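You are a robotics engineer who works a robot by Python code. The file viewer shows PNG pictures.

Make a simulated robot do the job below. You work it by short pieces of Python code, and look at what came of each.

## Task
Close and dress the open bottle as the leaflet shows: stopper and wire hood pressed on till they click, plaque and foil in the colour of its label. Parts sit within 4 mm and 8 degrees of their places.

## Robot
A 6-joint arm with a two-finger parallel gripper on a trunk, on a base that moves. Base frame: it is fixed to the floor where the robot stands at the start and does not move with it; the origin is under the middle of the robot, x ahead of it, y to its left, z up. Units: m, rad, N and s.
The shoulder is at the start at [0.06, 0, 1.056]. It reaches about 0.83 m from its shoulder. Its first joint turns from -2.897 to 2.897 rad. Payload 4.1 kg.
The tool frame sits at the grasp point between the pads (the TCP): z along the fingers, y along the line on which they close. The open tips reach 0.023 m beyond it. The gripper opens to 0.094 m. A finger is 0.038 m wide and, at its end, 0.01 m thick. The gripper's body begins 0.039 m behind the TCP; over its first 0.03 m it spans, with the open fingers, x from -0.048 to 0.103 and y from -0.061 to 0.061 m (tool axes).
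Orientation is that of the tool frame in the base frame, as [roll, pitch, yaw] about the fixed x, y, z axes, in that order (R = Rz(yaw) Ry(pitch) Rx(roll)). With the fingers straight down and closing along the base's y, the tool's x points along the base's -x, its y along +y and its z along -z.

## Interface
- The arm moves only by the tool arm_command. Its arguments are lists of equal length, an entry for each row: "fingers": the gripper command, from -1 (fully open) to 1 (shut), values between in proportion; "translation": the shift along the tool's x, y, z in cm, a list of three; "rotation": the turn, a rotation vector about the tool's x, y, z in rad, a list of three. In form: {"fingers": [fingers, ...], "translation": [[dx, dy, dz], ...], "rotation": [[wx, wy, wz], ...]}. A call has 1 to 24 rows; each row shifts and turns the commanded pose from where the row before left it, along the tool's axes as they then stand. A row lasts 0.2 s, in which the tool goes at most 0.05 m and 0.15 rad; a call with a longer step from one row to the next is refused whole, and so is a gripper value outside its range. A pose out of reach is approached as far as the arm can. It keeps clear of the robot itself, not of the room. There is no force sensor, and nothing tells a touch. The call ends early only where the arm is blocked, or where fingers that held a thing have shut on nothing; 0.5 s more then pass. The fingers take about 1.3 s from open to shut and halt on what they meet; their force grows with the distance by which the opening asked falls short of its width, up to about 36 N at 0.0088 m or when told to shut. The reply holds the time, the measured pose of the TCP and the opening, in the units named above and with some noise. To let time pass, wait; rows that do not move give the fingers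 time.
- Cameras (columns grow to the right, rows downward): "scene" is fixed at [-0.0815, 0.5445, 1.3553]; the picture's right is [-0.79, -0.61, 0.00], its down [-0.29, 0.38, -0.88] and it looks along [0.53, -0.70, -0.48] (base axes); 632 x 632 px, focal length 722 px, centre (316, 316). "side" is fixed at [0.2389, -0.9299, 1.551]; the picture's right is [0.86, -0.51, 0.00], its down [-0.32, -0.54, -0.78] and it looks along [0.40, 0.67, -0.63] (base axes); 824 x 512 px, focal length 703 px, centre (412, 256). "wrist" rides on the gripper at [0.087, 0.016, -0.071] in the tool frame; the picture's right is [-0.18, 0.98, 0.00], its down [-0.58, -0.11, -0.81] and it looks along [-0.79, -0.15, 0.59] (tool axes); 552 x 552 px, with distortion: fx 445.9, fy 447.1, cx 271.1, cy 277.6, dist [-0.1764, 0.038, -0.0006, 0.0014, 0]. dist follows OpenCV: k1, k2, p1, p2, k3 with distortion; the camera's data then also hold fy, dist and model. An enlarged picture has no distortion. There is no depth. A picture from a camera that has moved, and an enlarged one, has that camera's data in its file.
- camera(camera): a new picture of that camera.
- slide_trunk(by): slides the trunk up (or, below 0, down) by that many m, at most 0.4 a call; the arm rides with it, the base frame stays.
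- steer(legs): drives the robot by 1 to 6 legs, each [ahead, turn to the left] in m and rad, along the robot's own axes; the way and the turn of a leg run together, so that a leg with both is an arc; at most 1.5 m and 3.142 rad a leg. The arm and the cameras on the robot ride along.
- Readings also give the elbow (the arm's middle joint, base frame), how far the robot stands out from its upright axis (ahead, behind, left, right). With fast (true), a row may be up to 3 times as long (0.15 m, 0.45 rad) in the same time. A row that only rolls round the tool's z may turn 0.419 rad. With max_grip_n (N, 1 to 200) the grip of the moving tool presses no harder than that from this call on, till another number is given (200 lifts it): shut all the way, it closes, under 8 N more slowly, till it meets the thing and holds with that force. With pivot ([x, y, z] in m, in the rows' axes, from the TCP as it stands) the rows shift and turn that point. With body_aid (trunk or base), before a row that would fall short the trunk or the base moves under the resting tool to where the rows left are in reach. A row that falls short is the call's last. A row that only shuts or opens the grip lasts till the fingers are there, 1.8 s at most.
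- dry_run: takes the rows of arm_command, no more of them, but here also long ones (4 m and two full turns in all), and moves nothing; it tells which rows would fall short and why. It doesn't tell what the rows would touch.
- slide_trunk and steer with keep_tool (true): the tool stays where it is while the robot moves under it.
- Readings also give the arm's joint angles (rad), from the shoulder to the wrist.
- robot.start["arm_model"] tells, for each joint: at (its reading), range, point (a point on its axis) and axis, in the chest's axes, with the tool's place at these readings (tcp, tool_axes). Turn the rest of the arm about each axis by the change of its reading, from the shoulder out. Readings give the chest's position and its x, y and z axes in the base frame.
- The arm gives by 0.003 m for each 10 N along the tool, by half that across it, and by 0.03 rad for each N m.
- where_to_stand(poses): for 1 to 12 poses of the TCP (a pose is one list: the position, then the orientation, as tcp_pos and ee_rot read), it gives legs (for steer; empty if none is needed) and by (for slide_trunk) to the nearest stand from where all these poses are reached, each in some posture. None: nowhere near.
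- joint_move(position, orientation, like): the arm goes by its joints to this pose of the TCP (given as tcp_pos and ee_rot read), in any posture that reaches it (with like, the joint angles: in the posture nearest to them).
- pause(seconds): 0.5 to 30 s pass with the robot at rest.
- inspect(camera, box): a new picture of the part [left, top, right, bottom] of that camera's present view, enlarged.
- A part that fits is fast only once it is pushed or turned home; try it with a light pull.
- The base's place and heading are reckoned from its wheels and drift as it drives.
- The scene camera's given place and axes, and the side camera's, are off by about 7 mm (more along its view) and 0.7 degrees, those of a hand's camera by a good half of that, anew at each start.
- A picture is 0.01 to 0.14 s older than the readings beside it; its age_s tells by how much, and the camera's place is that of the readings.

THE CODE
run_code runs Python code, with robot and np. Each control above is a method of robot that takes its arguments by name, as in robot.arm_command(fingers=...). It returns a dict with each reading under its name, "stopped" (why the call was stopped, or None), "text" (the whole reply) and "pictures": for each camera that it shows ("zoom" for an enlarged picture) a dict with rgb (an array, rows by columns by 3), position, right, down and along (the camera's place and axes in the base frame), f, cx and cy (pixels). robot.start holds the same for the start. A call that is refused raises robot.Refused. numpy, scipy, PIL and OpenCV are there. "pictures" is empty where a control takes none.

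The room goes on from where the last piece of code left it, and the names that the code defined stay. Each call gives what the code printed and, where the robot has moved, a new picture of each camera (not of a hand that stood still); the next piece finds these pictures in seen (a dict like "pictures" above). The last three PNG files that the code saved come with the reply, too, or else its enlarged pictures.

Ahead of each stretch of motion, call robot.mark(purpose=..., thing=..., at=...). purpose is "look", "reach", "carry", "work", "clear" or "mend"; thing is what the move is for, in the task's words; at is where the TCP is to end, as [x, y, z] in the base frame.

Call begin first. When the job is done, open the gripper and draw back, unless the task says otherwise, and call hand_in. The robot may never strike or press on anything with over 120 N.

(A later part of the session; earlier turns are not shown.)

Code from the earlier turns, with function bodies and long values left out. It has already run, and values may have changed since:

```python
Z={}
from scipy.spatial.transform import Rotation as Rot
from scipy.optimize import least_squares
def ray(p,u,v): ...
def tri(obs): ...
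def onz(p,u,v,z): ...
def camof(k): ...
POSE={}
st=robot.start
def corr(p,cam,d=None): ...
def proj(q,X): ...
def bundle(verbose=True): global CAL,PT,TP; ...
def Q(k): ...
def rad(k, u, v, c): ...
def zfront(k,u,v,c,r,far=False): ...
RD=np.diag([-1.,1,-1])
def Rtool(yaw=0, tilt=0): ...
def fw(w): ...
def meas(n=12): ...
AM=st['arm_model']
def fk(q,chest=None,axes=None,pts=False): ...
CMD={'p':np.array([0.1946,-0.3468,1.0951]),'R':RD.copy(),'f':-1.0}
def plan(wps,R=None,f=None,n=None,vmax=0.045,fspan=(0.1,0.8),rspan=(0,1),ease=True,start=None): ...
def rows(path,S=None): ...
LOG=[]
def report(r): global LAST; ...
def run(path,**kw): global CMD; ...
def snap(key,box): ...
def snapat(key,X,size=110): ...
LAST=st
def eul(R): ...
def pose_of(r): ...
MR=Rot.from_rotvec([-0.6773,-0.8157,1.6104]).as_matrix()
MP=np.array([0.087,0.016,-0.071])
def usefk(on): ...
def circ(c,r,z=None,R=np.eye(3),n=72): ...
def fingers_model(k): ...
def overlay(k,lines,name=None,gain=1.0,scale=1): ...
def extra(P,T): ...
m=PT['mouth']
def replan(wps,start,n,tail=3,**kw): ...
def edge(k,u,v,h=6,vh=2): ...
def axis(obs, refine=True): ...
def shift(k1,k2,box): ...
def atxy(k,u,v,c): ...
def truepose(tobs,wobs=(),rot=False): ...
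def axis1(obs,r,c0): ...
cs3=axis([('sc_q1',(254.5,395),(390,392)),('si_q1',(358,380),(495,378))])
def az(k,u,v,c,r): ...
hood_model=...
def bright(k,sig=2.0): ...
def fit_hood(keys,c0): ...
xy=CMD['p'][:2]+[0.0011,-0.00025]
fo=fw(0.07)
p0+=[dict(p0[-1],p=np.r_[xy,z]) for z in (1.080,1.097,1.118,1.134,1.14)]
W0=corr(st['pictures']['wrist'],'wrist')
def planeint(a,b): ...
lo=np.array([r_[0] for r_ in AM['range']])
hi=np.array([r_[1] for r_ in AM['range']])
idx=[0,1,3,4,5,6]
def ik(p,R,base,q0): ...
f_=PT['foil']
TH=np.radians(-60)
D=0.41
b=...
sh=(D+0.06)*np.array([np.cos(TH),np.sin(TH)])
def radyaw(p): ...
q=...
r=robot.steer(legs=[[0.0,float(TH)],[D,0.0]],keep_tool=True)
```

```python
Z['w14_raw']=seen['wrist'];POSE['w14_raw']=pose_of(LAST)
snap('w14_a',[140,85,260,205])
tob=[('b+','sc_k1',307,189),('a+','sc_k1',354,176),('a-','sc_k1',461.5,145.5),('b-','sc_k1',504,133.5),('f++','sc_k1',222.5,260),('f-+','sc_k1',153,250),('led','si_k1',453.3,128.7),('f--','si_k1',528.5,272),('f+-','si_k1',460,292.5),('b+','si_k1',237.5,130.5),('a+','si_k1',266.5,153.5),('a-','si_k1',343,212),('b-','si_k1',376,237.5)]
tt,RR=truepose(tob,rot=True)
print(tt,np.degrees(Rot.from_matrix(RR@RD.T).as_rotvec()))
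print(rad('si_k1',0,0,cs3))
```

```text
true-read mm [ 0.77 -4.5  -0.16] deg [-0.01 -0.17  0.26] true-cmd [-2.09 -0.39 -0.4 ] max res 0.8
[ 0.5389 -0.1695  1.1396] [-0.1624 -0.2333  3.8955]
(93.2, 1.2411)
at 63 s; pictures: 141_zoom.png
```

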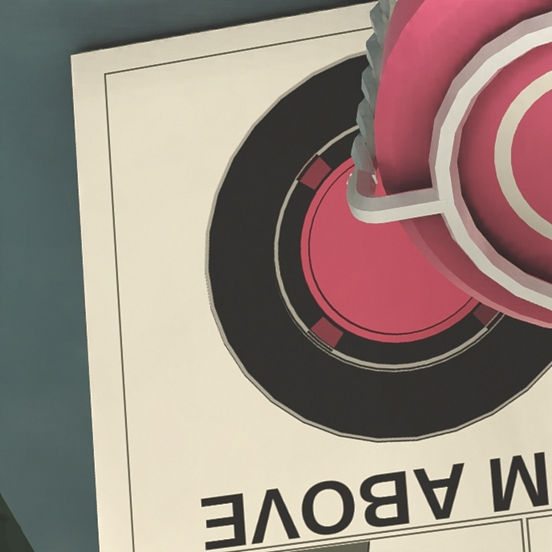

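```python
tt,RR=truepose(tob,[(PT['lBR'],'w14_a',105,73)],rot=True)
t_,R_,_=POSE['sc_k1'];dyaw=Rot.from_matrix(RR@R_.T).as_rotvec()[2]
DR=Rot.from_euler('z',dyaw).as_matrix();DT=tt-DR@t_;DT[2]=0
_pose_of=pose_of
def pose_of(r):
    p,R,w=_pose_of(r);return DR@p+DT,DR@R,w
def odom(p): return [float(x) for x in DR.T@(np.array(p)-DT)]
yaw_now=np.degrees(Rot.from_matrix(RR@RD.T).as_rotvec()[2])
CMD={'p':np.r_[tt[:2],1.14],'R':Rtool(yaw_now,0),'f':CMD['f']}
sh=(DR@(np.array(LAST['chest position'])+0.06*np.array(LAST['chest axes'][0]))+DT)[:2];print(sh,np.linalg.norm(f_[:2]-sh),yaw_now)
cf=axis([('sc_neck',(61,295),(185.5,292)),('si_foil',(366,125),(555,165))]);print(f_)
fy=radyaw(f_);TILT=33;Rf=Rtool(fy,TILT);tf=np.array([f_[0],f_[1],0.826])
ap=Rf[:,2]
path=plan([[0.60,-0.27,1.15],[0.74,-0.46,1.06],tf-0.13*ap,tf-0.06*ap],R=Rf,f=fw(0.072),rspan=(0.1,0.85))
print(np.array([e['p'] for e in path]))
Rb=Rtool(radyaw(m),TILT)
fut=[dict(path[-1],p=tf),dict(path[-1],p=tf+[0,0,0.04]),dict(path[-1],p=np.array([0.78,-0.46,1.08])),dict(p=np.r_[cs3,1.2],R=Rb,f=0),dict(p=np.r_[cs3,1.066],R=Rb,f=0)]
print(robot.dry_run(**rows(path+fut))['text'])
```

```text
true-read mm [ 0.73 -4.59 -0.17] deg [-0.06 -0.1   0.2 ] true-cmd [-2.13 -0.48 -0.41] max res 0.8
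[ 0.2253 -0.4085] 0.719673850510571 3.8399041212516174
    [ 942.05 -484.32] res [0. 0.] [('sc_neck', np.float64(60.1), np.float64(185.4), (22.5, 0.8366)), ('si_foil', np.float64(371.9), np.float64(552.6), (21.2, 0.8306))]
[ 0.941  -0.4836  0.842 ]
[[ 0.5435 -0.1772  1.1408]
 [ 0.5574 -0.2     1.143 ]
 [ 0.581  -0.2379  1.1445]
 [ 0.6055 -0.2749  1.1391]
 [ 0.6303 -0.3103  1.1281]
 [ 0.6552 -0.3448  1.1142]
 [ 0.6801 -0.3783  1.0984]
 [ 0.7067 -0.4092  1.08  ]
 [ 0.7354 -0.4356  1.0583]
 [ 0.7662 -0.4557  1.033 ]
 [ 0.7983 -0.467   1.0041]
 [ 0.8303 -0.4712  0.9731]
 [ 0.8611 -0.4749  0.941 ]
 [ 0.8889 -0.4781  0.9062]
 [ 0.9037 -0.4797  0.8838]
 [ 0.9085 -0.4802  0.8763]]
every row is in reach
at 63 s; pictures: scene, wrist, side
```

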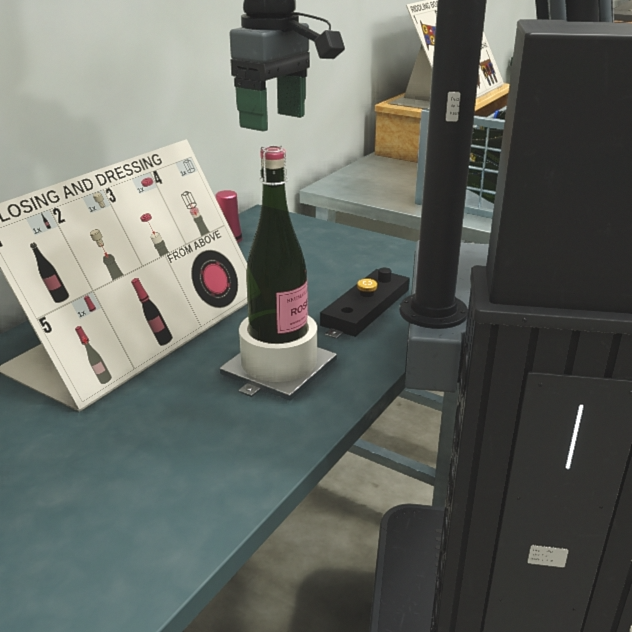

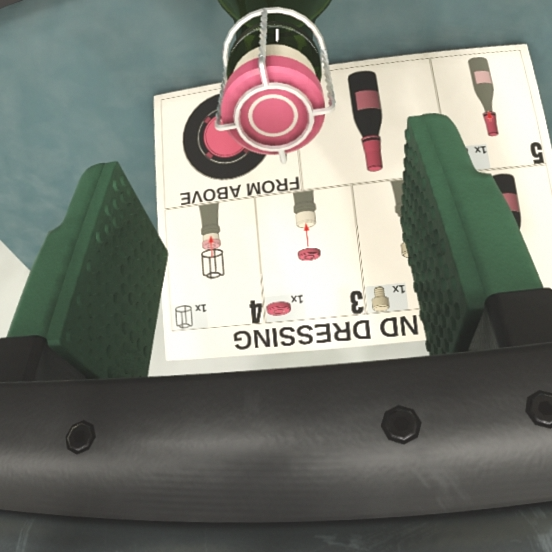

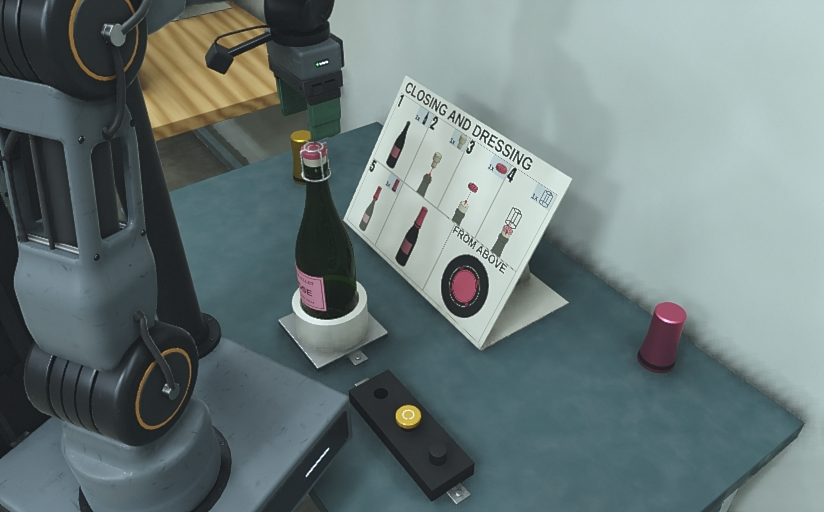

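```python
def report(r):
    global LAST
    LAST=r;LOG.append((dict(CMD),{k:v for k,v in r.items() if k!='pictures'}))
    p,R,w=pose_of(r)
    print('t',r['time'],'stopped',r['stopped'],'cmd',CMD['p'],'meas-cmd mm',np.round((p-CMD['p'])*1000,1),'rot err deg',np.round(np.degrees(Rot.from_matrix(R@CMD['R'].T).as_rotvec()),2),'w',w,'chest',r['chest position'],r['joint angles'])
robot.mark(purpose='reach',thing='pink foil',at=odom(tf))
r=run(path)
snapat('sc_b5',[m[0],m[1],1.06],106);snapat('si_b5',[m[0],m[1],1.06],86)
snapat('sc_f1',CMD['p']+[0,0,0.0],110);snapat('si_f1',CMD['p']+[0,0,-0.02],140)
snap('w15_a',[100,20,450,370])
def usefk(on=True):
    for k in Z:
        if camof(k)=='wrist':
            t,R,w=POSE[k];Z[k]=dict(Z[k]);Z[k]['position']=t+R@MP;Z[k]['right'],Z[k]['down'],Z[k]['along']=(R@MR).T
usefk()
def foil_model(c,zt): return [circ(c,0.0205,zt),circ(c,0.0225,zt-0.002),circ(c,0.0285,zt-0.1015)]
for k in ('sc_f1','si_f1','w15_a'): overlay(k,fingers_model(k)+foil_model(f_,f_[2]))
```

```text
t 66.8 stopped None cmd [ 0.9085 -0.4802  0.8763] meas-cmd mm [-1.  -1.5  0.9] rot err deg [-0.47 -0.09 -0.04] w 0.0727 chest [0.1952, -0.35, 1.0554] [-0.965, 1.045, 0.0, 1.11, -0.016, 0.408, 0.01]
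at 67 s; pictures: scene, wrist, side, ov_sc_f1.png, ov_si_f1.png, ov_w15_a.png
```

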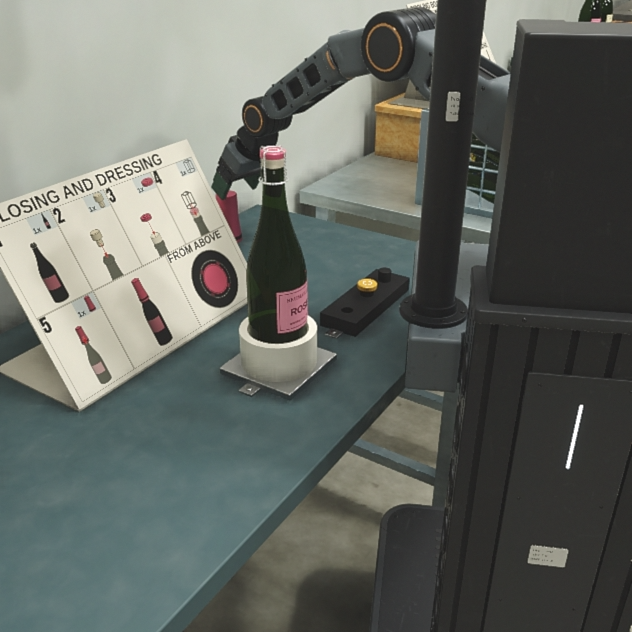

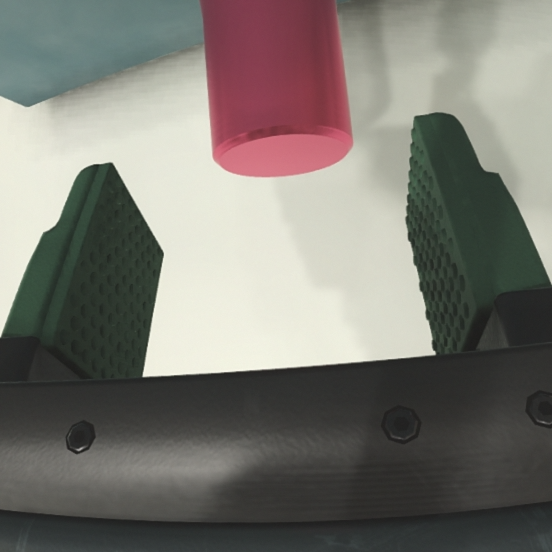

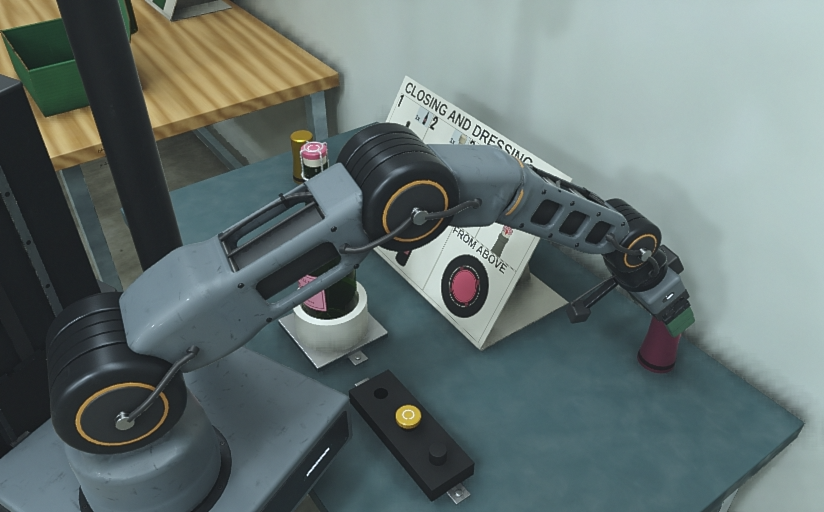

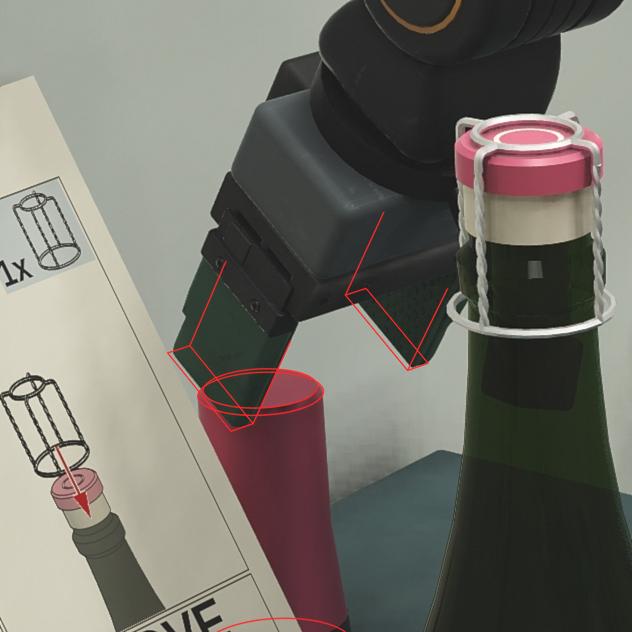

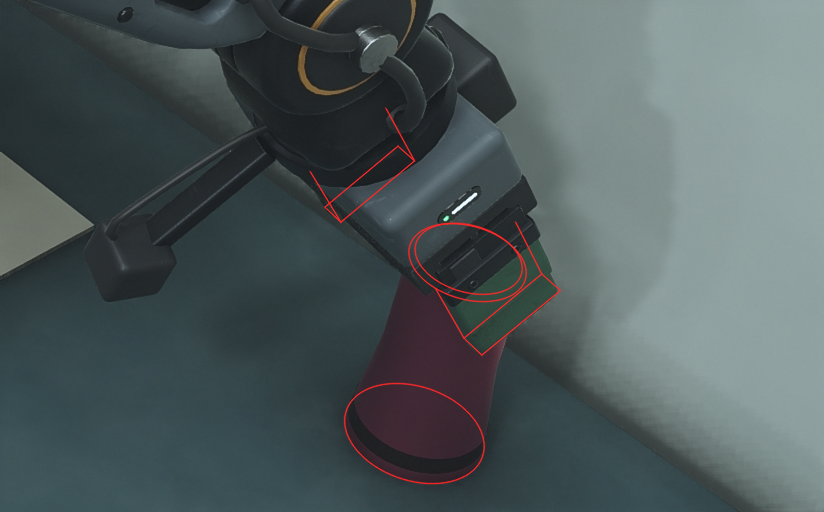

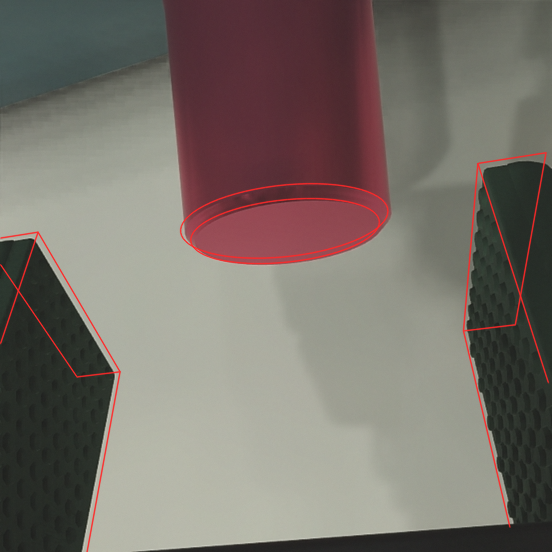

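```python
Rf2=Rot.from_euler('x',0.3,degrees=True).as_matrix()@Rf
path=plan([tf+[0.0013,0.0020,-0.0003]],R=Rf2,n=5)
r=run(path)
snap('w16_a',[60,30,500,470]);usefk()
snapat('si_f2',CMD['p']+[0,0,-0.02],140)
overlay('w16_a',fingers_model('w16_a')+foil_model(f_,f_[2])+[circ(f_,0.0225,0.80)]);overlay('si_f2',fingers_model('si_f2')+foil_model(f_,f_[2]))
```

```text
t 68.2 stopped None cmd [ 0.9423 -0.4816  0.8257] meas-cmd mm [ 1.  -0.6  0.7] rot err deg [-0.02 -0.05 -0.04] w 0.0727 chest [0.1952, -0.3499, 1.0554] [-0.967, 1.309, 0.0, 0.752, 0.007, 0.504, -0.002]
at 68 s; pictures: scene, wrist, side, ov_w16_a.png, ov_si_f2.png
```

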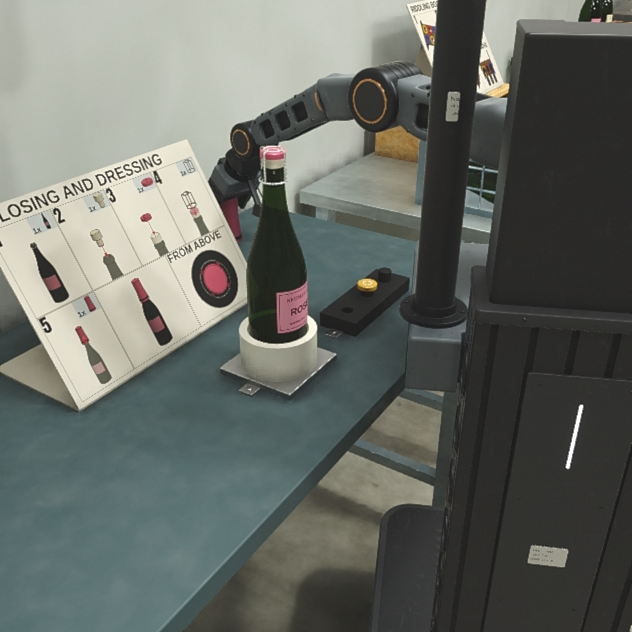

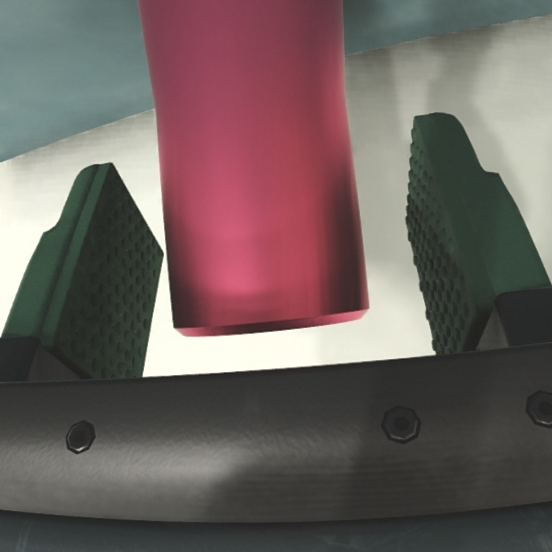

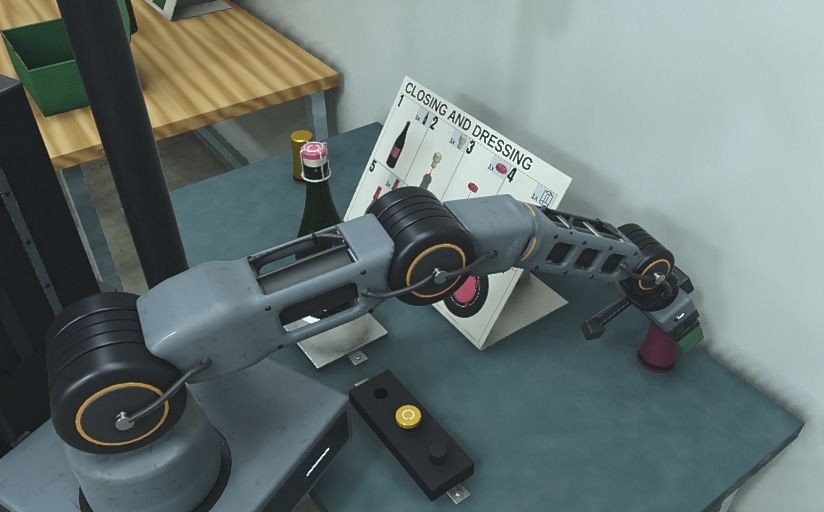

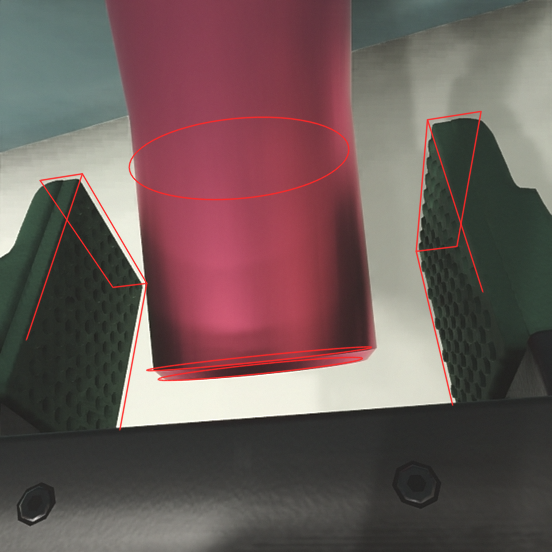

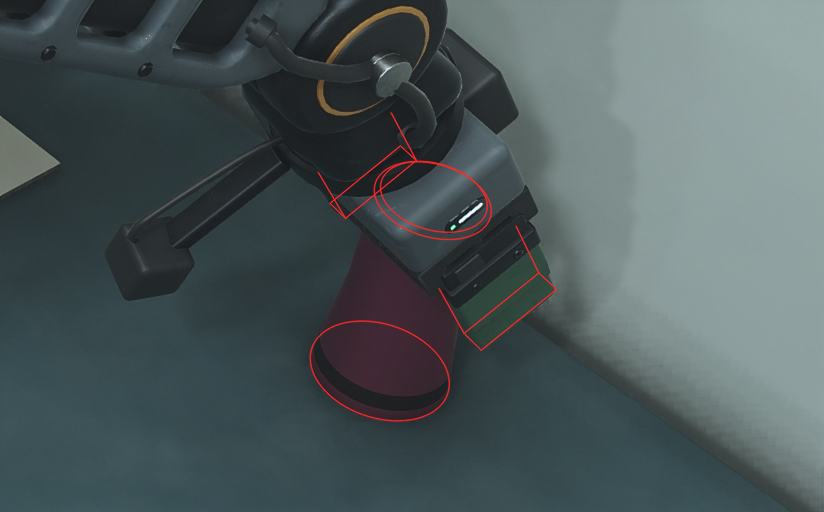

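```python
r=run([dict(CMD,f=1.0)],max_grip_n=11)
snap('w17_a',[60,30,500,470])
assert 0.041<r['gripper_width']<0.047
Rb=Rtool(radyaw(m),TILT)
off=Rf2.T@(np.r_[f_[:2],CMD['p'][2]]-(CMD['p']+[0.001,-0.002,0]));off[1]=0
tq=np.r_[cs3,1.178]-Rb@off;print(off,tq)
robot.mark(purpose='carry',thing='pink foil',at=odom(tq))
p1=[dict(CMD,p=CMD['p']+[-e_,0,d]) for e_,d in ((0,0.005),(0.002,0.018),(0.01,0.04))]
c0=p1[-1]['p']
p2=replan([c0+[-0.04,0.004,0.07],[0.72,-0.44,1.15],[0.60,-0.28,1.215],[tq[0]+0.003,tq[1]-0.006,1.215],tq],p1[-1],18,R=Rb,rspan=(0.38,0.92))
path=p1+p2
print(np.array([e['p'] for e in path]));d=robot.dry_run(**rows(path))['text'];print(d)
q=LAST['joint angles'];b=(0.1952,-0.354,-1.0705)
for e_ in path[::2]:
    q,er,J=ik(e_['p'],e_['R'],b,q);print(np.round(q,2),round(er,4))
if d.startswith('every'):
    r=run(path)
    snapat('sc_t1',[m[0],m[1],1.12],130)
    snapat('si_t1',[m[0],m[1],1.12],130)
    snap('w18_a',[60,30,500,470]);usefk()
```

```text
t 70.5 stopped None cmd [ 0.9423 -0.4816  0.8257] meas-cmd mm [ 0.8 -1.   1.3] rot err deg [-0.15 -0.04 -0.03] w 0.0454 chest [0.1951, -0.3499, 1.0554] [-0.967, 1.307, 0.0, 0.754, 0.003, 0.504, 0.0]
[ 0.0019  0.     -0.0012] [ 0.5414 -0.1674  1.178 ]
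[[ 0.9423 -0.4816  0.8307]
 [ 0.9403 -0.4816  0.8437]
 [ 0.9323 -0.4816  0.8657]
 [ 0.9112 -0.4794  0.9021]
 [ 0.888  -0.4757  0.937 ]
 [ 0.862  -0.4706  0.972 ]
 [ 0.8363 -0.4653  1.005 ]
 [ 0.8103 -0.4597  1.0377]
 [ 0.7839 -0.4528  1.0697]
 [ 0.7558 -0.4416  1.1015]
 [ 0.7285 -0.426   1.1295]
 [ 0.7013 -0.4052  1.1539]
 [ 0.6751 -0.3787  1.1734]
 [ 0.6497 -0.3461  1.188 ]
 [ 0.626  -0.3132  1.1995]
 [ 0.6031 -0.2791  1.2086]
 [ 0.5814 -0.2435  1.2143]
 [ 0.5608 -0.2048  1.214 ]
 [ 0.5455 -0.1754  1.2041]
 [ 0.542  -0.1685  1.1849]
 [ 0.5414 -0.1674  1.178 ]]
every row is in reach
[-0.97  1.3   0.    0.75  0.01  0.51 -0.01] 0.0
[-0.96  1.18  0.    0.89  0.01  0.5  -0.01] 0.0
[-0.97  0.88  0.    1.23  0.01  0.46 -0.01] 0.0
[-0.98  0.61  0.    1.48 -0.    0.47  0.01] 0.0
[-0.99  0.37  0.    1.65 -0.02  0.54  0.04] 0.0
[-1.01  0.14  0.    1.78  0.1   0.65 -0.16] 0.0
[-1.09 -0.05  0.    1.86  0.15  0.76 -0.27] 0.0
[-1.25 -0.18  0.    1.92  0.15  0.84 -0.27] 0.0
[-1.46 -0.25  0.    1.94  0.11  0.88 -0.21] 0.0
[-1.68 -0.24  0.    1.96  0.03  0.84 -0.05] 0.0
[-1.71 -0.23  0.    2.03  0.01  0.76 -0.01] 0.0
t 75.2 stopped None cmd [ 0.5414 -0.1674  1.178 ] meas-cmd mm [-1.4  0.3 -0.8] rot err deg [-0.04 -0.14  0.02] w 0.0454 chest [0.195, -0.3499, 1.0554] [-1.726, -0.232, 0.0, 2.035, -0.005, 0.761, 0.005]
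at 75 s; pictures: scene, wrist, side, 159_zoom.png, 160_zoom.png, 161_zoom.png
```

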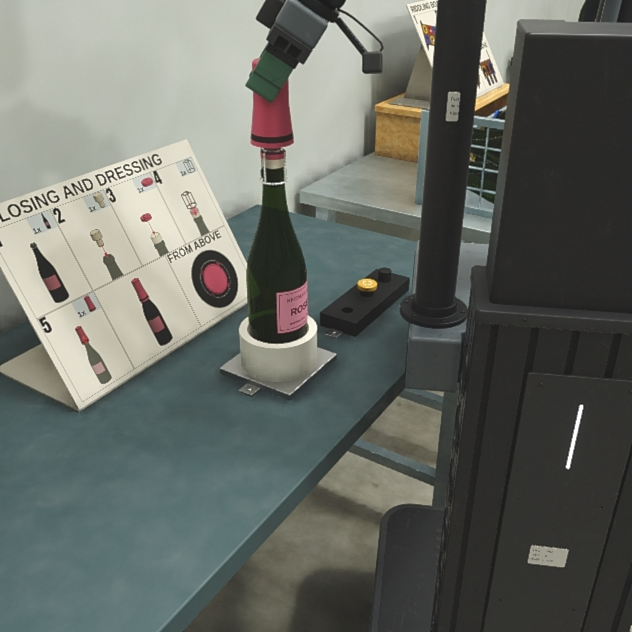

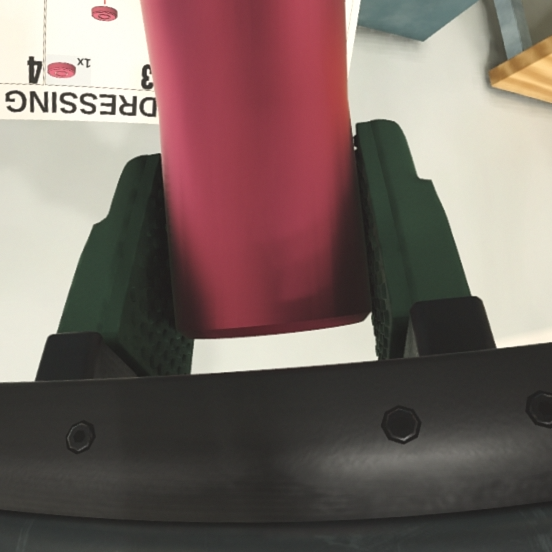

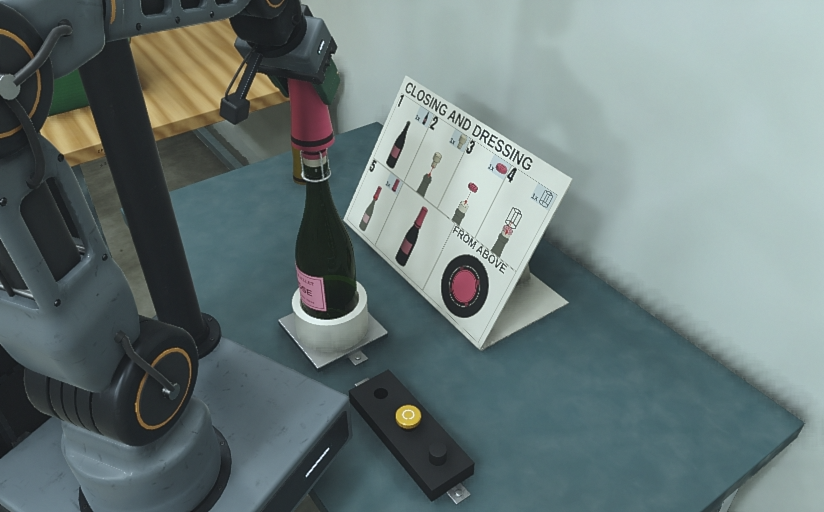

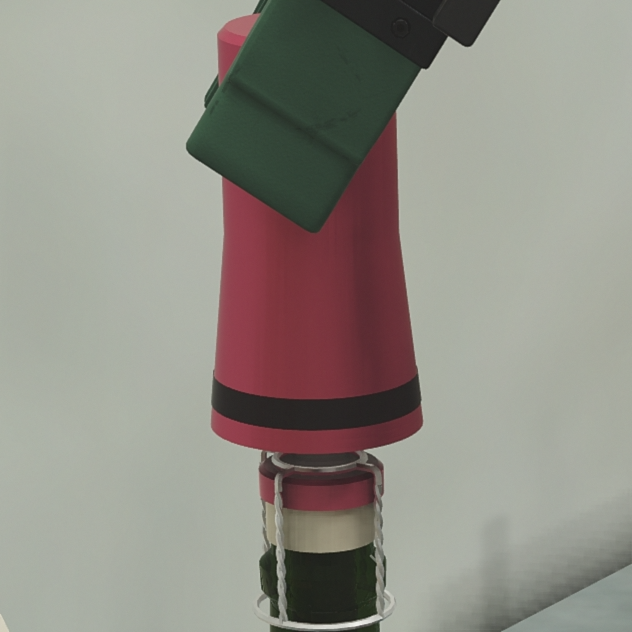

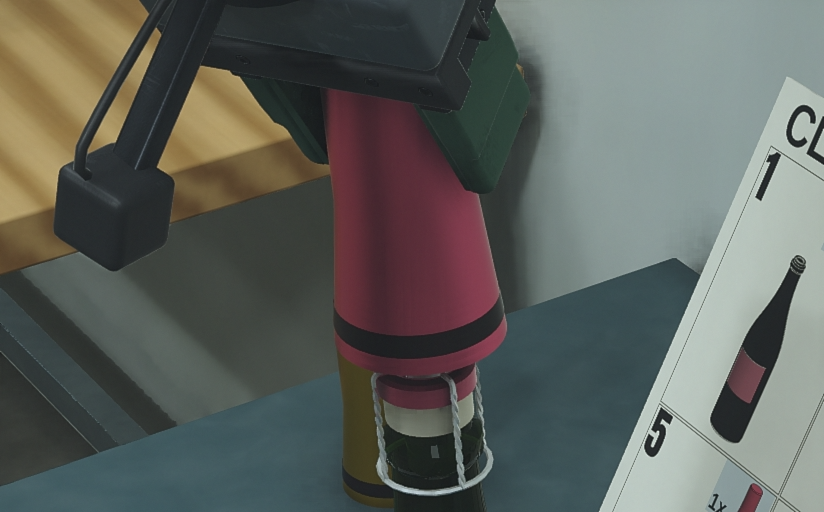

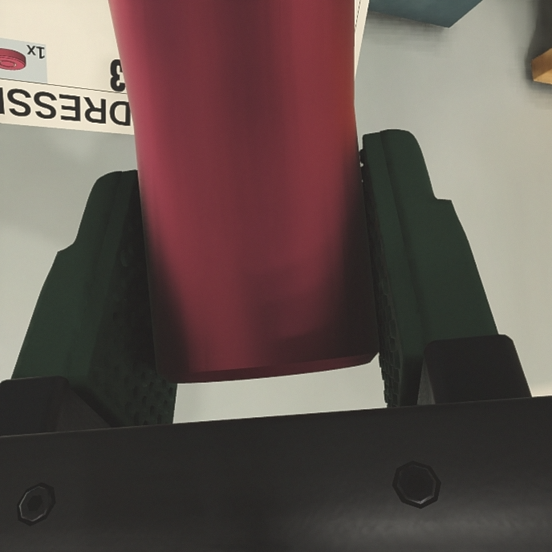

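```python
c1=axis([('sc_t1',(211.5,420),(422.5,416)),('si_t1',(334.5,300),(501,288))])
c1b=axis([('sc_t1',(216,345),(414,340)),('si_t1',(334.5,260),(493,250))])
c2=axis([('sc_t1',(223,215),(399,211)),('si_t1',(333.5,212),(483,202))])
c3=axis1([('sc_t1',219,60),('sc_t1',397,130),('si_t1',327,115)],0.0225,cs3)
chd=axis([('sc_t1',(253.5,609),(396.5,607)),('si_t1',(376,466),(493,460))],refine=False)
cpl=axis([('sc_t1',(260,565),(386,562)),('si_t1',(376,466),(493,460))],refine=False)
ctop,_=tri([(Q('sc_e5'),315,222),(Q('si_q3'),408.5,208)]);print(ctop,_)
print('bottom z',zfront('sc_t1',318,453,c1,0.0283),zfront('si_t1',420,376,c1,0.0283))
for k in ('sc_b5','si_b5'): overlay(k,hood_model(chd,1.0403,4.5))
```

```text
[ 539.72 -168.23] res [-0.  0.] [('sc_t1', np.float64(211.1), np.float64(422.7), (28.3, 1.0925)), ('si_t1', np.float64(333.7), np.float64(499.2), (27.1, 1.1063))]
    [ 539.79 -168.25] res [0. 0.] [('sc_t1', np.float64(216.1), np.float64(412.9), (26.0, 1.1125)), ('si_t1', np.float64(334.1), np.float64(491.0), (25.4, 1.1207))]
    [ 539.66 -168.24] res [-0.  0.] [('sc_t1', np.float64(223.2), np.float64(398.8), (22.8, 1.1462)), ('si_t1', np.float64(334.0), np.float64(480.2), (23.4, 1.1376))]
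    [ 540.4  -169.28] [ 0.11  0.12 -0.01] [np.float64(218.1), np.float64(396.9), np.float64(328.2)]
    [ 539.45 -168.88] res [0. 0.] [('sc_t1', np.float64(253.5), np.float64(396.5), (19.7, 1.0397)), ('si_t1', np.int64(376), np.int64(493), (19.9, 1.0419))]
    [ 539.53 -168.68] res [-0. -0.] [('sc_t1', np.int64(260), np.int64(386), (17.2, 1.0522)), ('si_t1', np.int64(376), np.int64(493), (19.9, 1.0418))]
[ 0.5395 -0.1686  1.0816] [0.1, 0.1]
bottom z 1.0913 1.0913
at 75 s; pictures: ov_sc_b5.png, ov_si_b5.png
```

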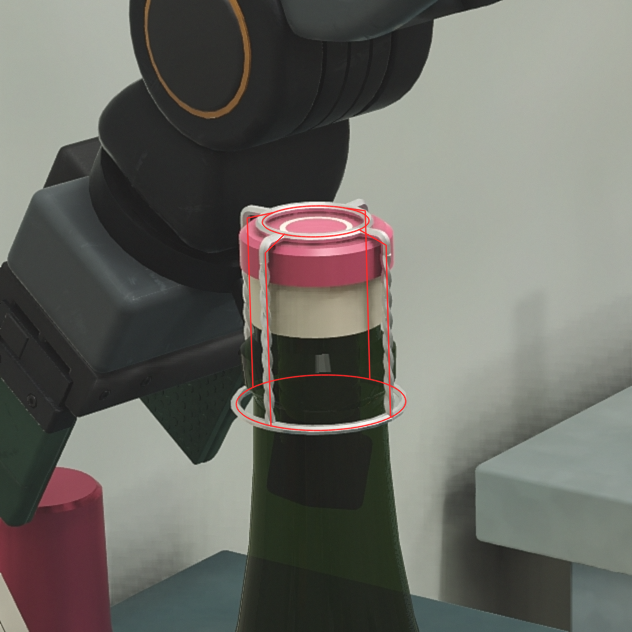

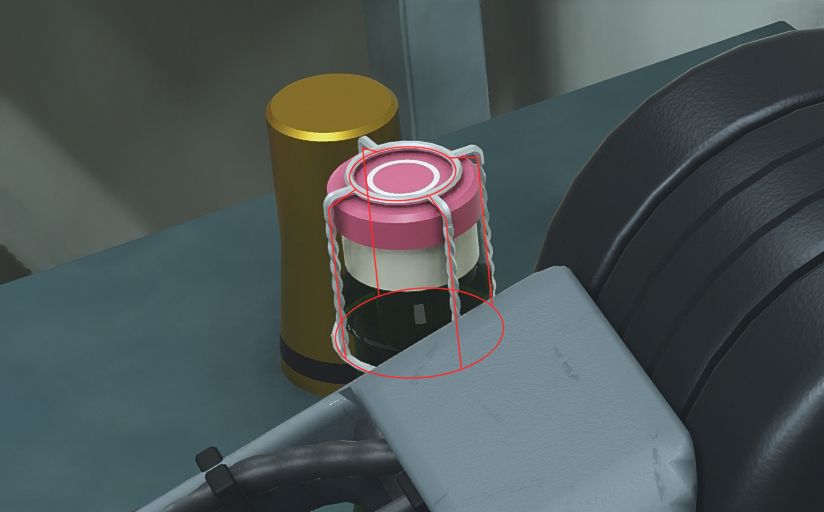

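```python
xy=CMD['p'][:2]+[-0.0003,-0.0003]
robot.mark(purpose='carry',thing='pink foil',at=odom(np.r_[xy,1.069]))
path=[dict(CMD,p=np.r_[xy,z]) for z in (1.174,1.165,1.154,1.143,1.133,1.124,1.116,1.108,1.099,1.090,1.082,1.076,1.072,1.0695,1.068)]
r=run(path)
snapat('sc_t2',[m[0],m[1],1.04],130)
snapat('si_t2',[m[0],m[1],1.04],130)
```

```text
t 78.5 stopped None cmd [ 0.5411 -0.1677  1.068 ] meas-cmd mm [ 0.9 -0.8  0.7] rot err deg [ 0.   -0.26 -0.05] w 0.0454 chest [0.195, -0.35, 1.0554] [-1.719, -0.122, 0.0, 2.269, -0.002, 0.415, -0.002]
at 79 s; pictures: scene, wrist, side, 164_zoom.png, 165_zoom.png
```

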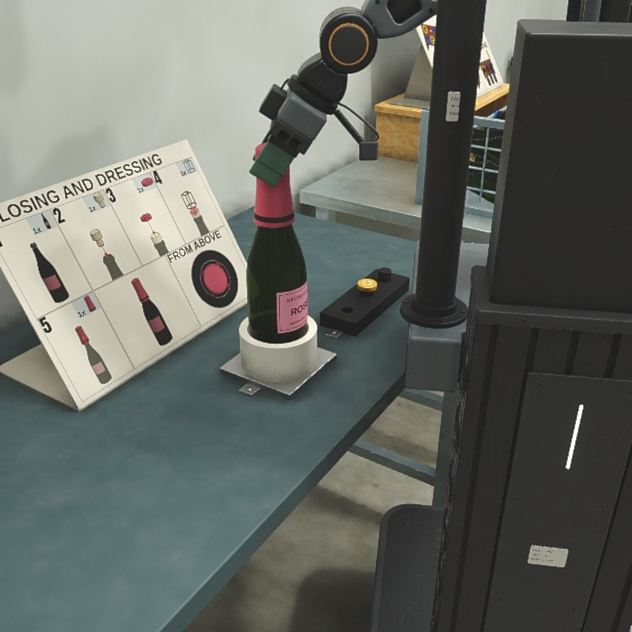

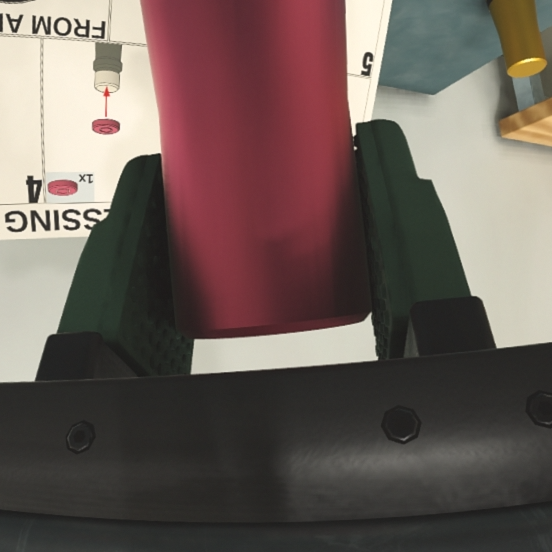

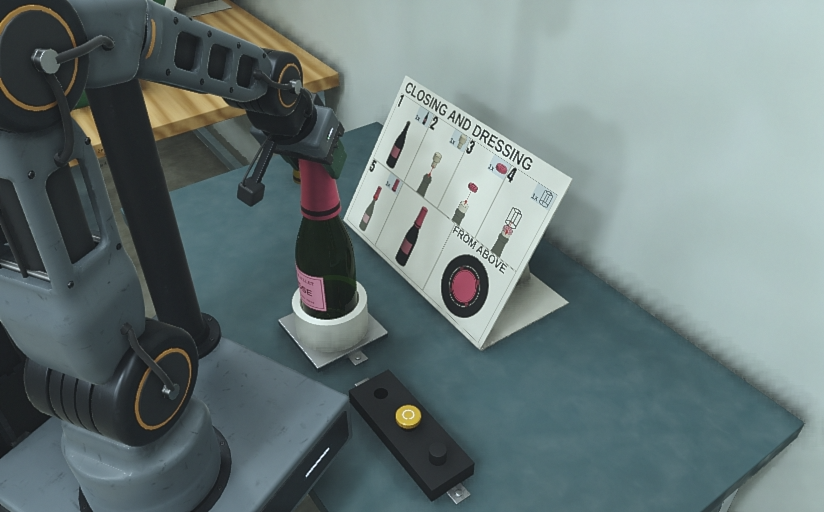

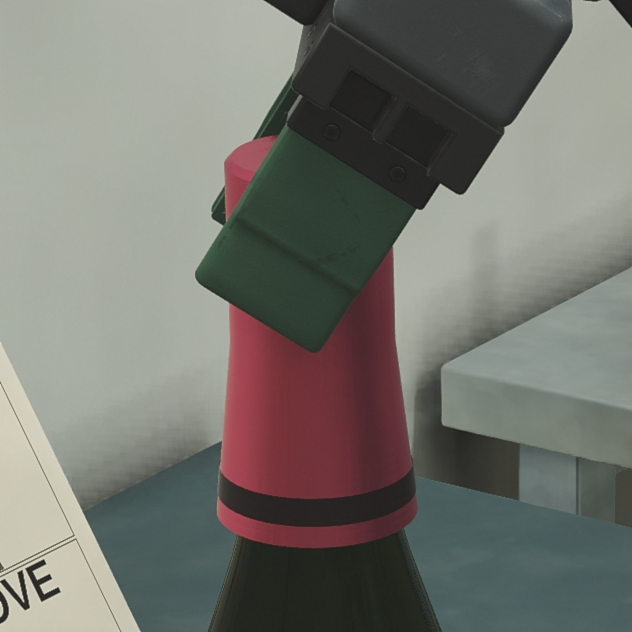

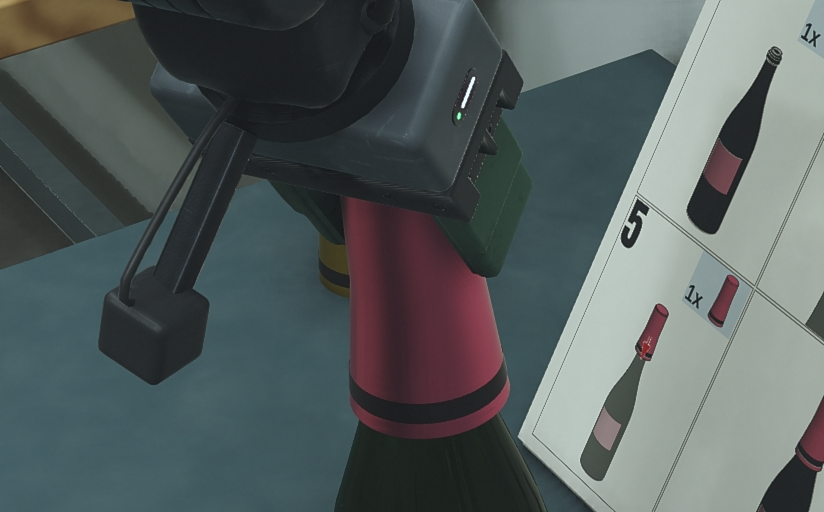

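```python
c1=axis([('sc_t2',(217.5,505),(416.5,502)),('si_t2',(350.5,378),(505,365))])
zb=zfront('sc_t2',318,548,c1,0.0283);print('bottom z',zb,zfront('si_t2',428,439,c1,0.0283),'top',zb+0.1015)
if zb+0.1015<1.0855:
    ap=Rb[:,2];end=CMD['p']-0.10*ap+[0,0,0.04]
    robot.mark(purpose='clear',thing='pink foil',at=odom(end))
    p0=[dict(CMD,f=fw(0.066))]
    p0+=plan([CMD['p']-0.05*ap+[0,0,0.01],end],start=p0[-1],f=-1.0,n=6,fspan=(0,0.6))
    d=robot.dry_run(**rows(p0))['text'];print(d)
    if d.startswith('every'):
        r=run(p0)
        snapat('sc_u1',[m[0],m[1],1.03],130);snapat('si_u1',[m[0],m[1],1.03],110)
```

```text
[ 540.38 -168.32] res [-0.  0.] [('sc_t2', np.float64(217.1), np.float64(417.0), (28.3, 0.9848)), ('si_t2', np.float64(349.1), np.float64(501.2), (26.9, 0.9919))]
bottom z 0.9825 0.9821 top 1.084
every row is in reach
t 80.8 stopped None cmd [ 0.4978 -0.2008  1.1919] meas-cmd mm [0.1 0.4 0.6] rot err deg [ 0.05 -0.14 -0.06] w 0.0941 chest [0.1951, -0.3499, 1.0554] [-1.723, -0.415, 0.0, 2.138, -0.002, 0.84, 0.002]
at 81 s; pictures: scene, wrist, side, 169_zoom.png, 170_zoom.png
```

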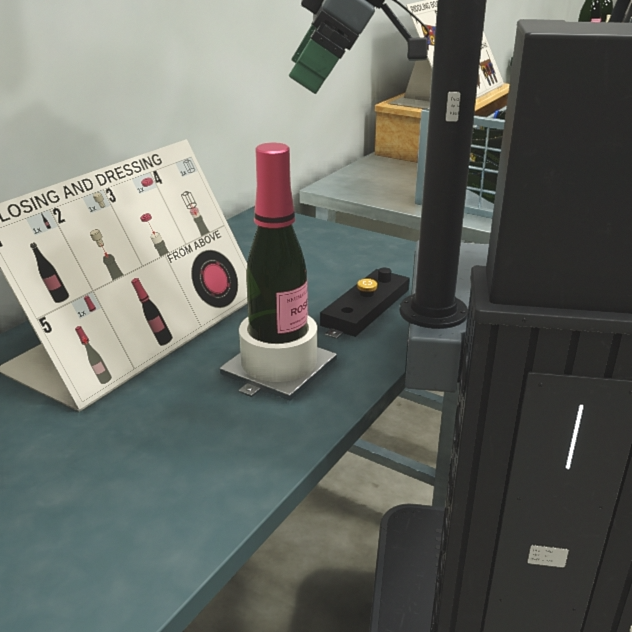

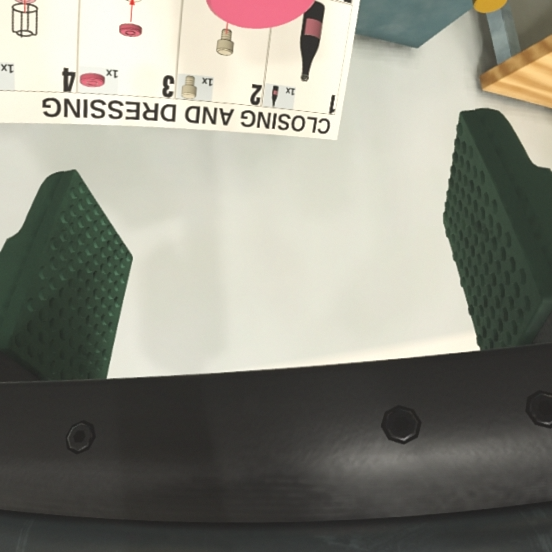

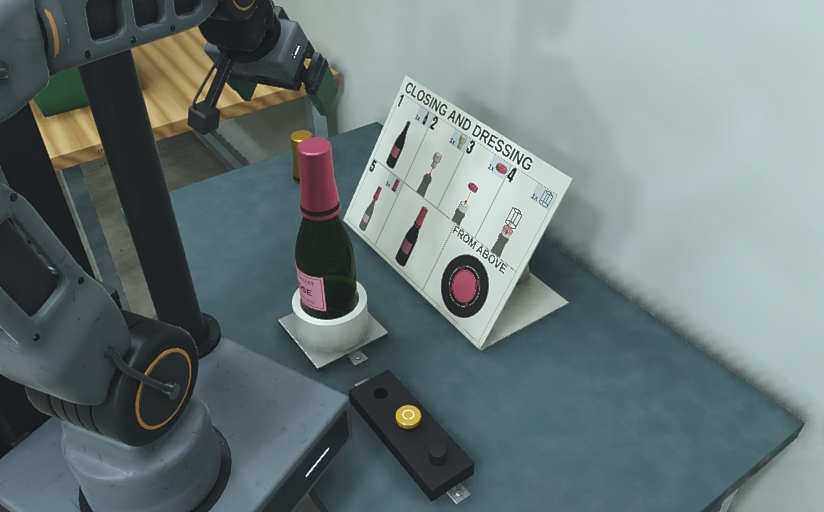

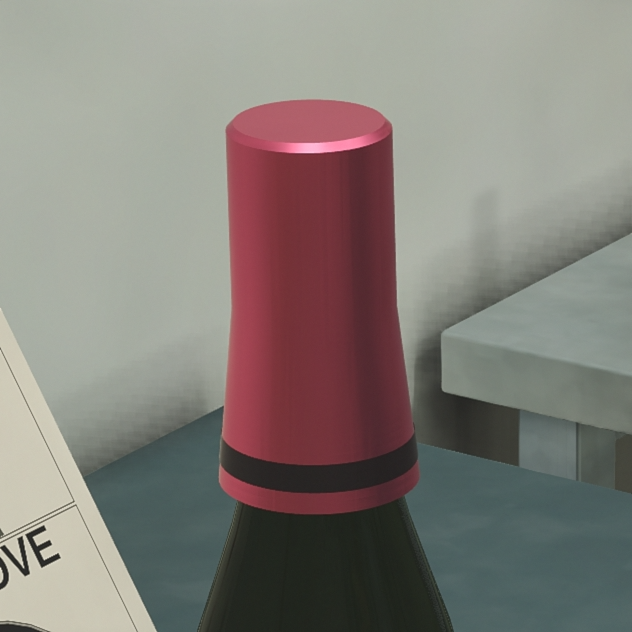

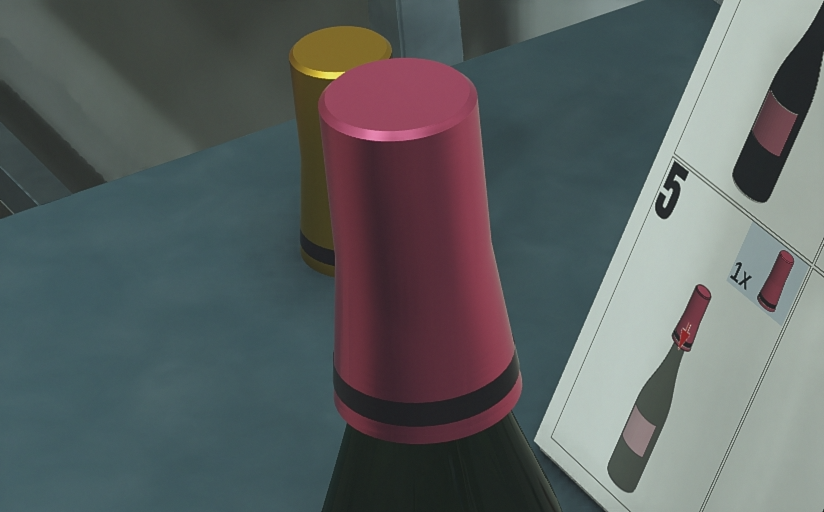

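```python
T_,e_=tri([(Q('sc_u1'),309.5,121.5),(Q('si_u1'),398,94)]);print('top',T_,e_)
cB=axis([('sc_u1',(219.5,478),(419.5,474)),('si_u1',(334.3,400),(522.5,384))],refine=False)
print('bottom z',zfront('sc_u1',320,514,cB,0.0283),'off mm',(T_[:2]-cs3)*1000,(cB-cs3)*1000,'lean deg',np.degrees(np.linalg.norm(T_[:2]-cB)/0.1015))
```

```text
top [ 0.5403 -0.1691  1.0844] [0.3, 0.3]
    [ 540.18 -169.08] res [0. 0.] [('sc_u1', np.float64(219.5), np.float64(419.5), (28.3, 0.9826)), ('si_u1', np.float64(334.3), np.float64(522.5), (28.5, 0.9824))]
bottom z 0.9823 off mm [ 0.6703 -0.3313] [ 0.5793 -0.2705] lean deg 0.061764745535132115
at 81 s; pictures: none, as the robot has not moved
```

Request:
hand_in()

```text
Handed in.
```

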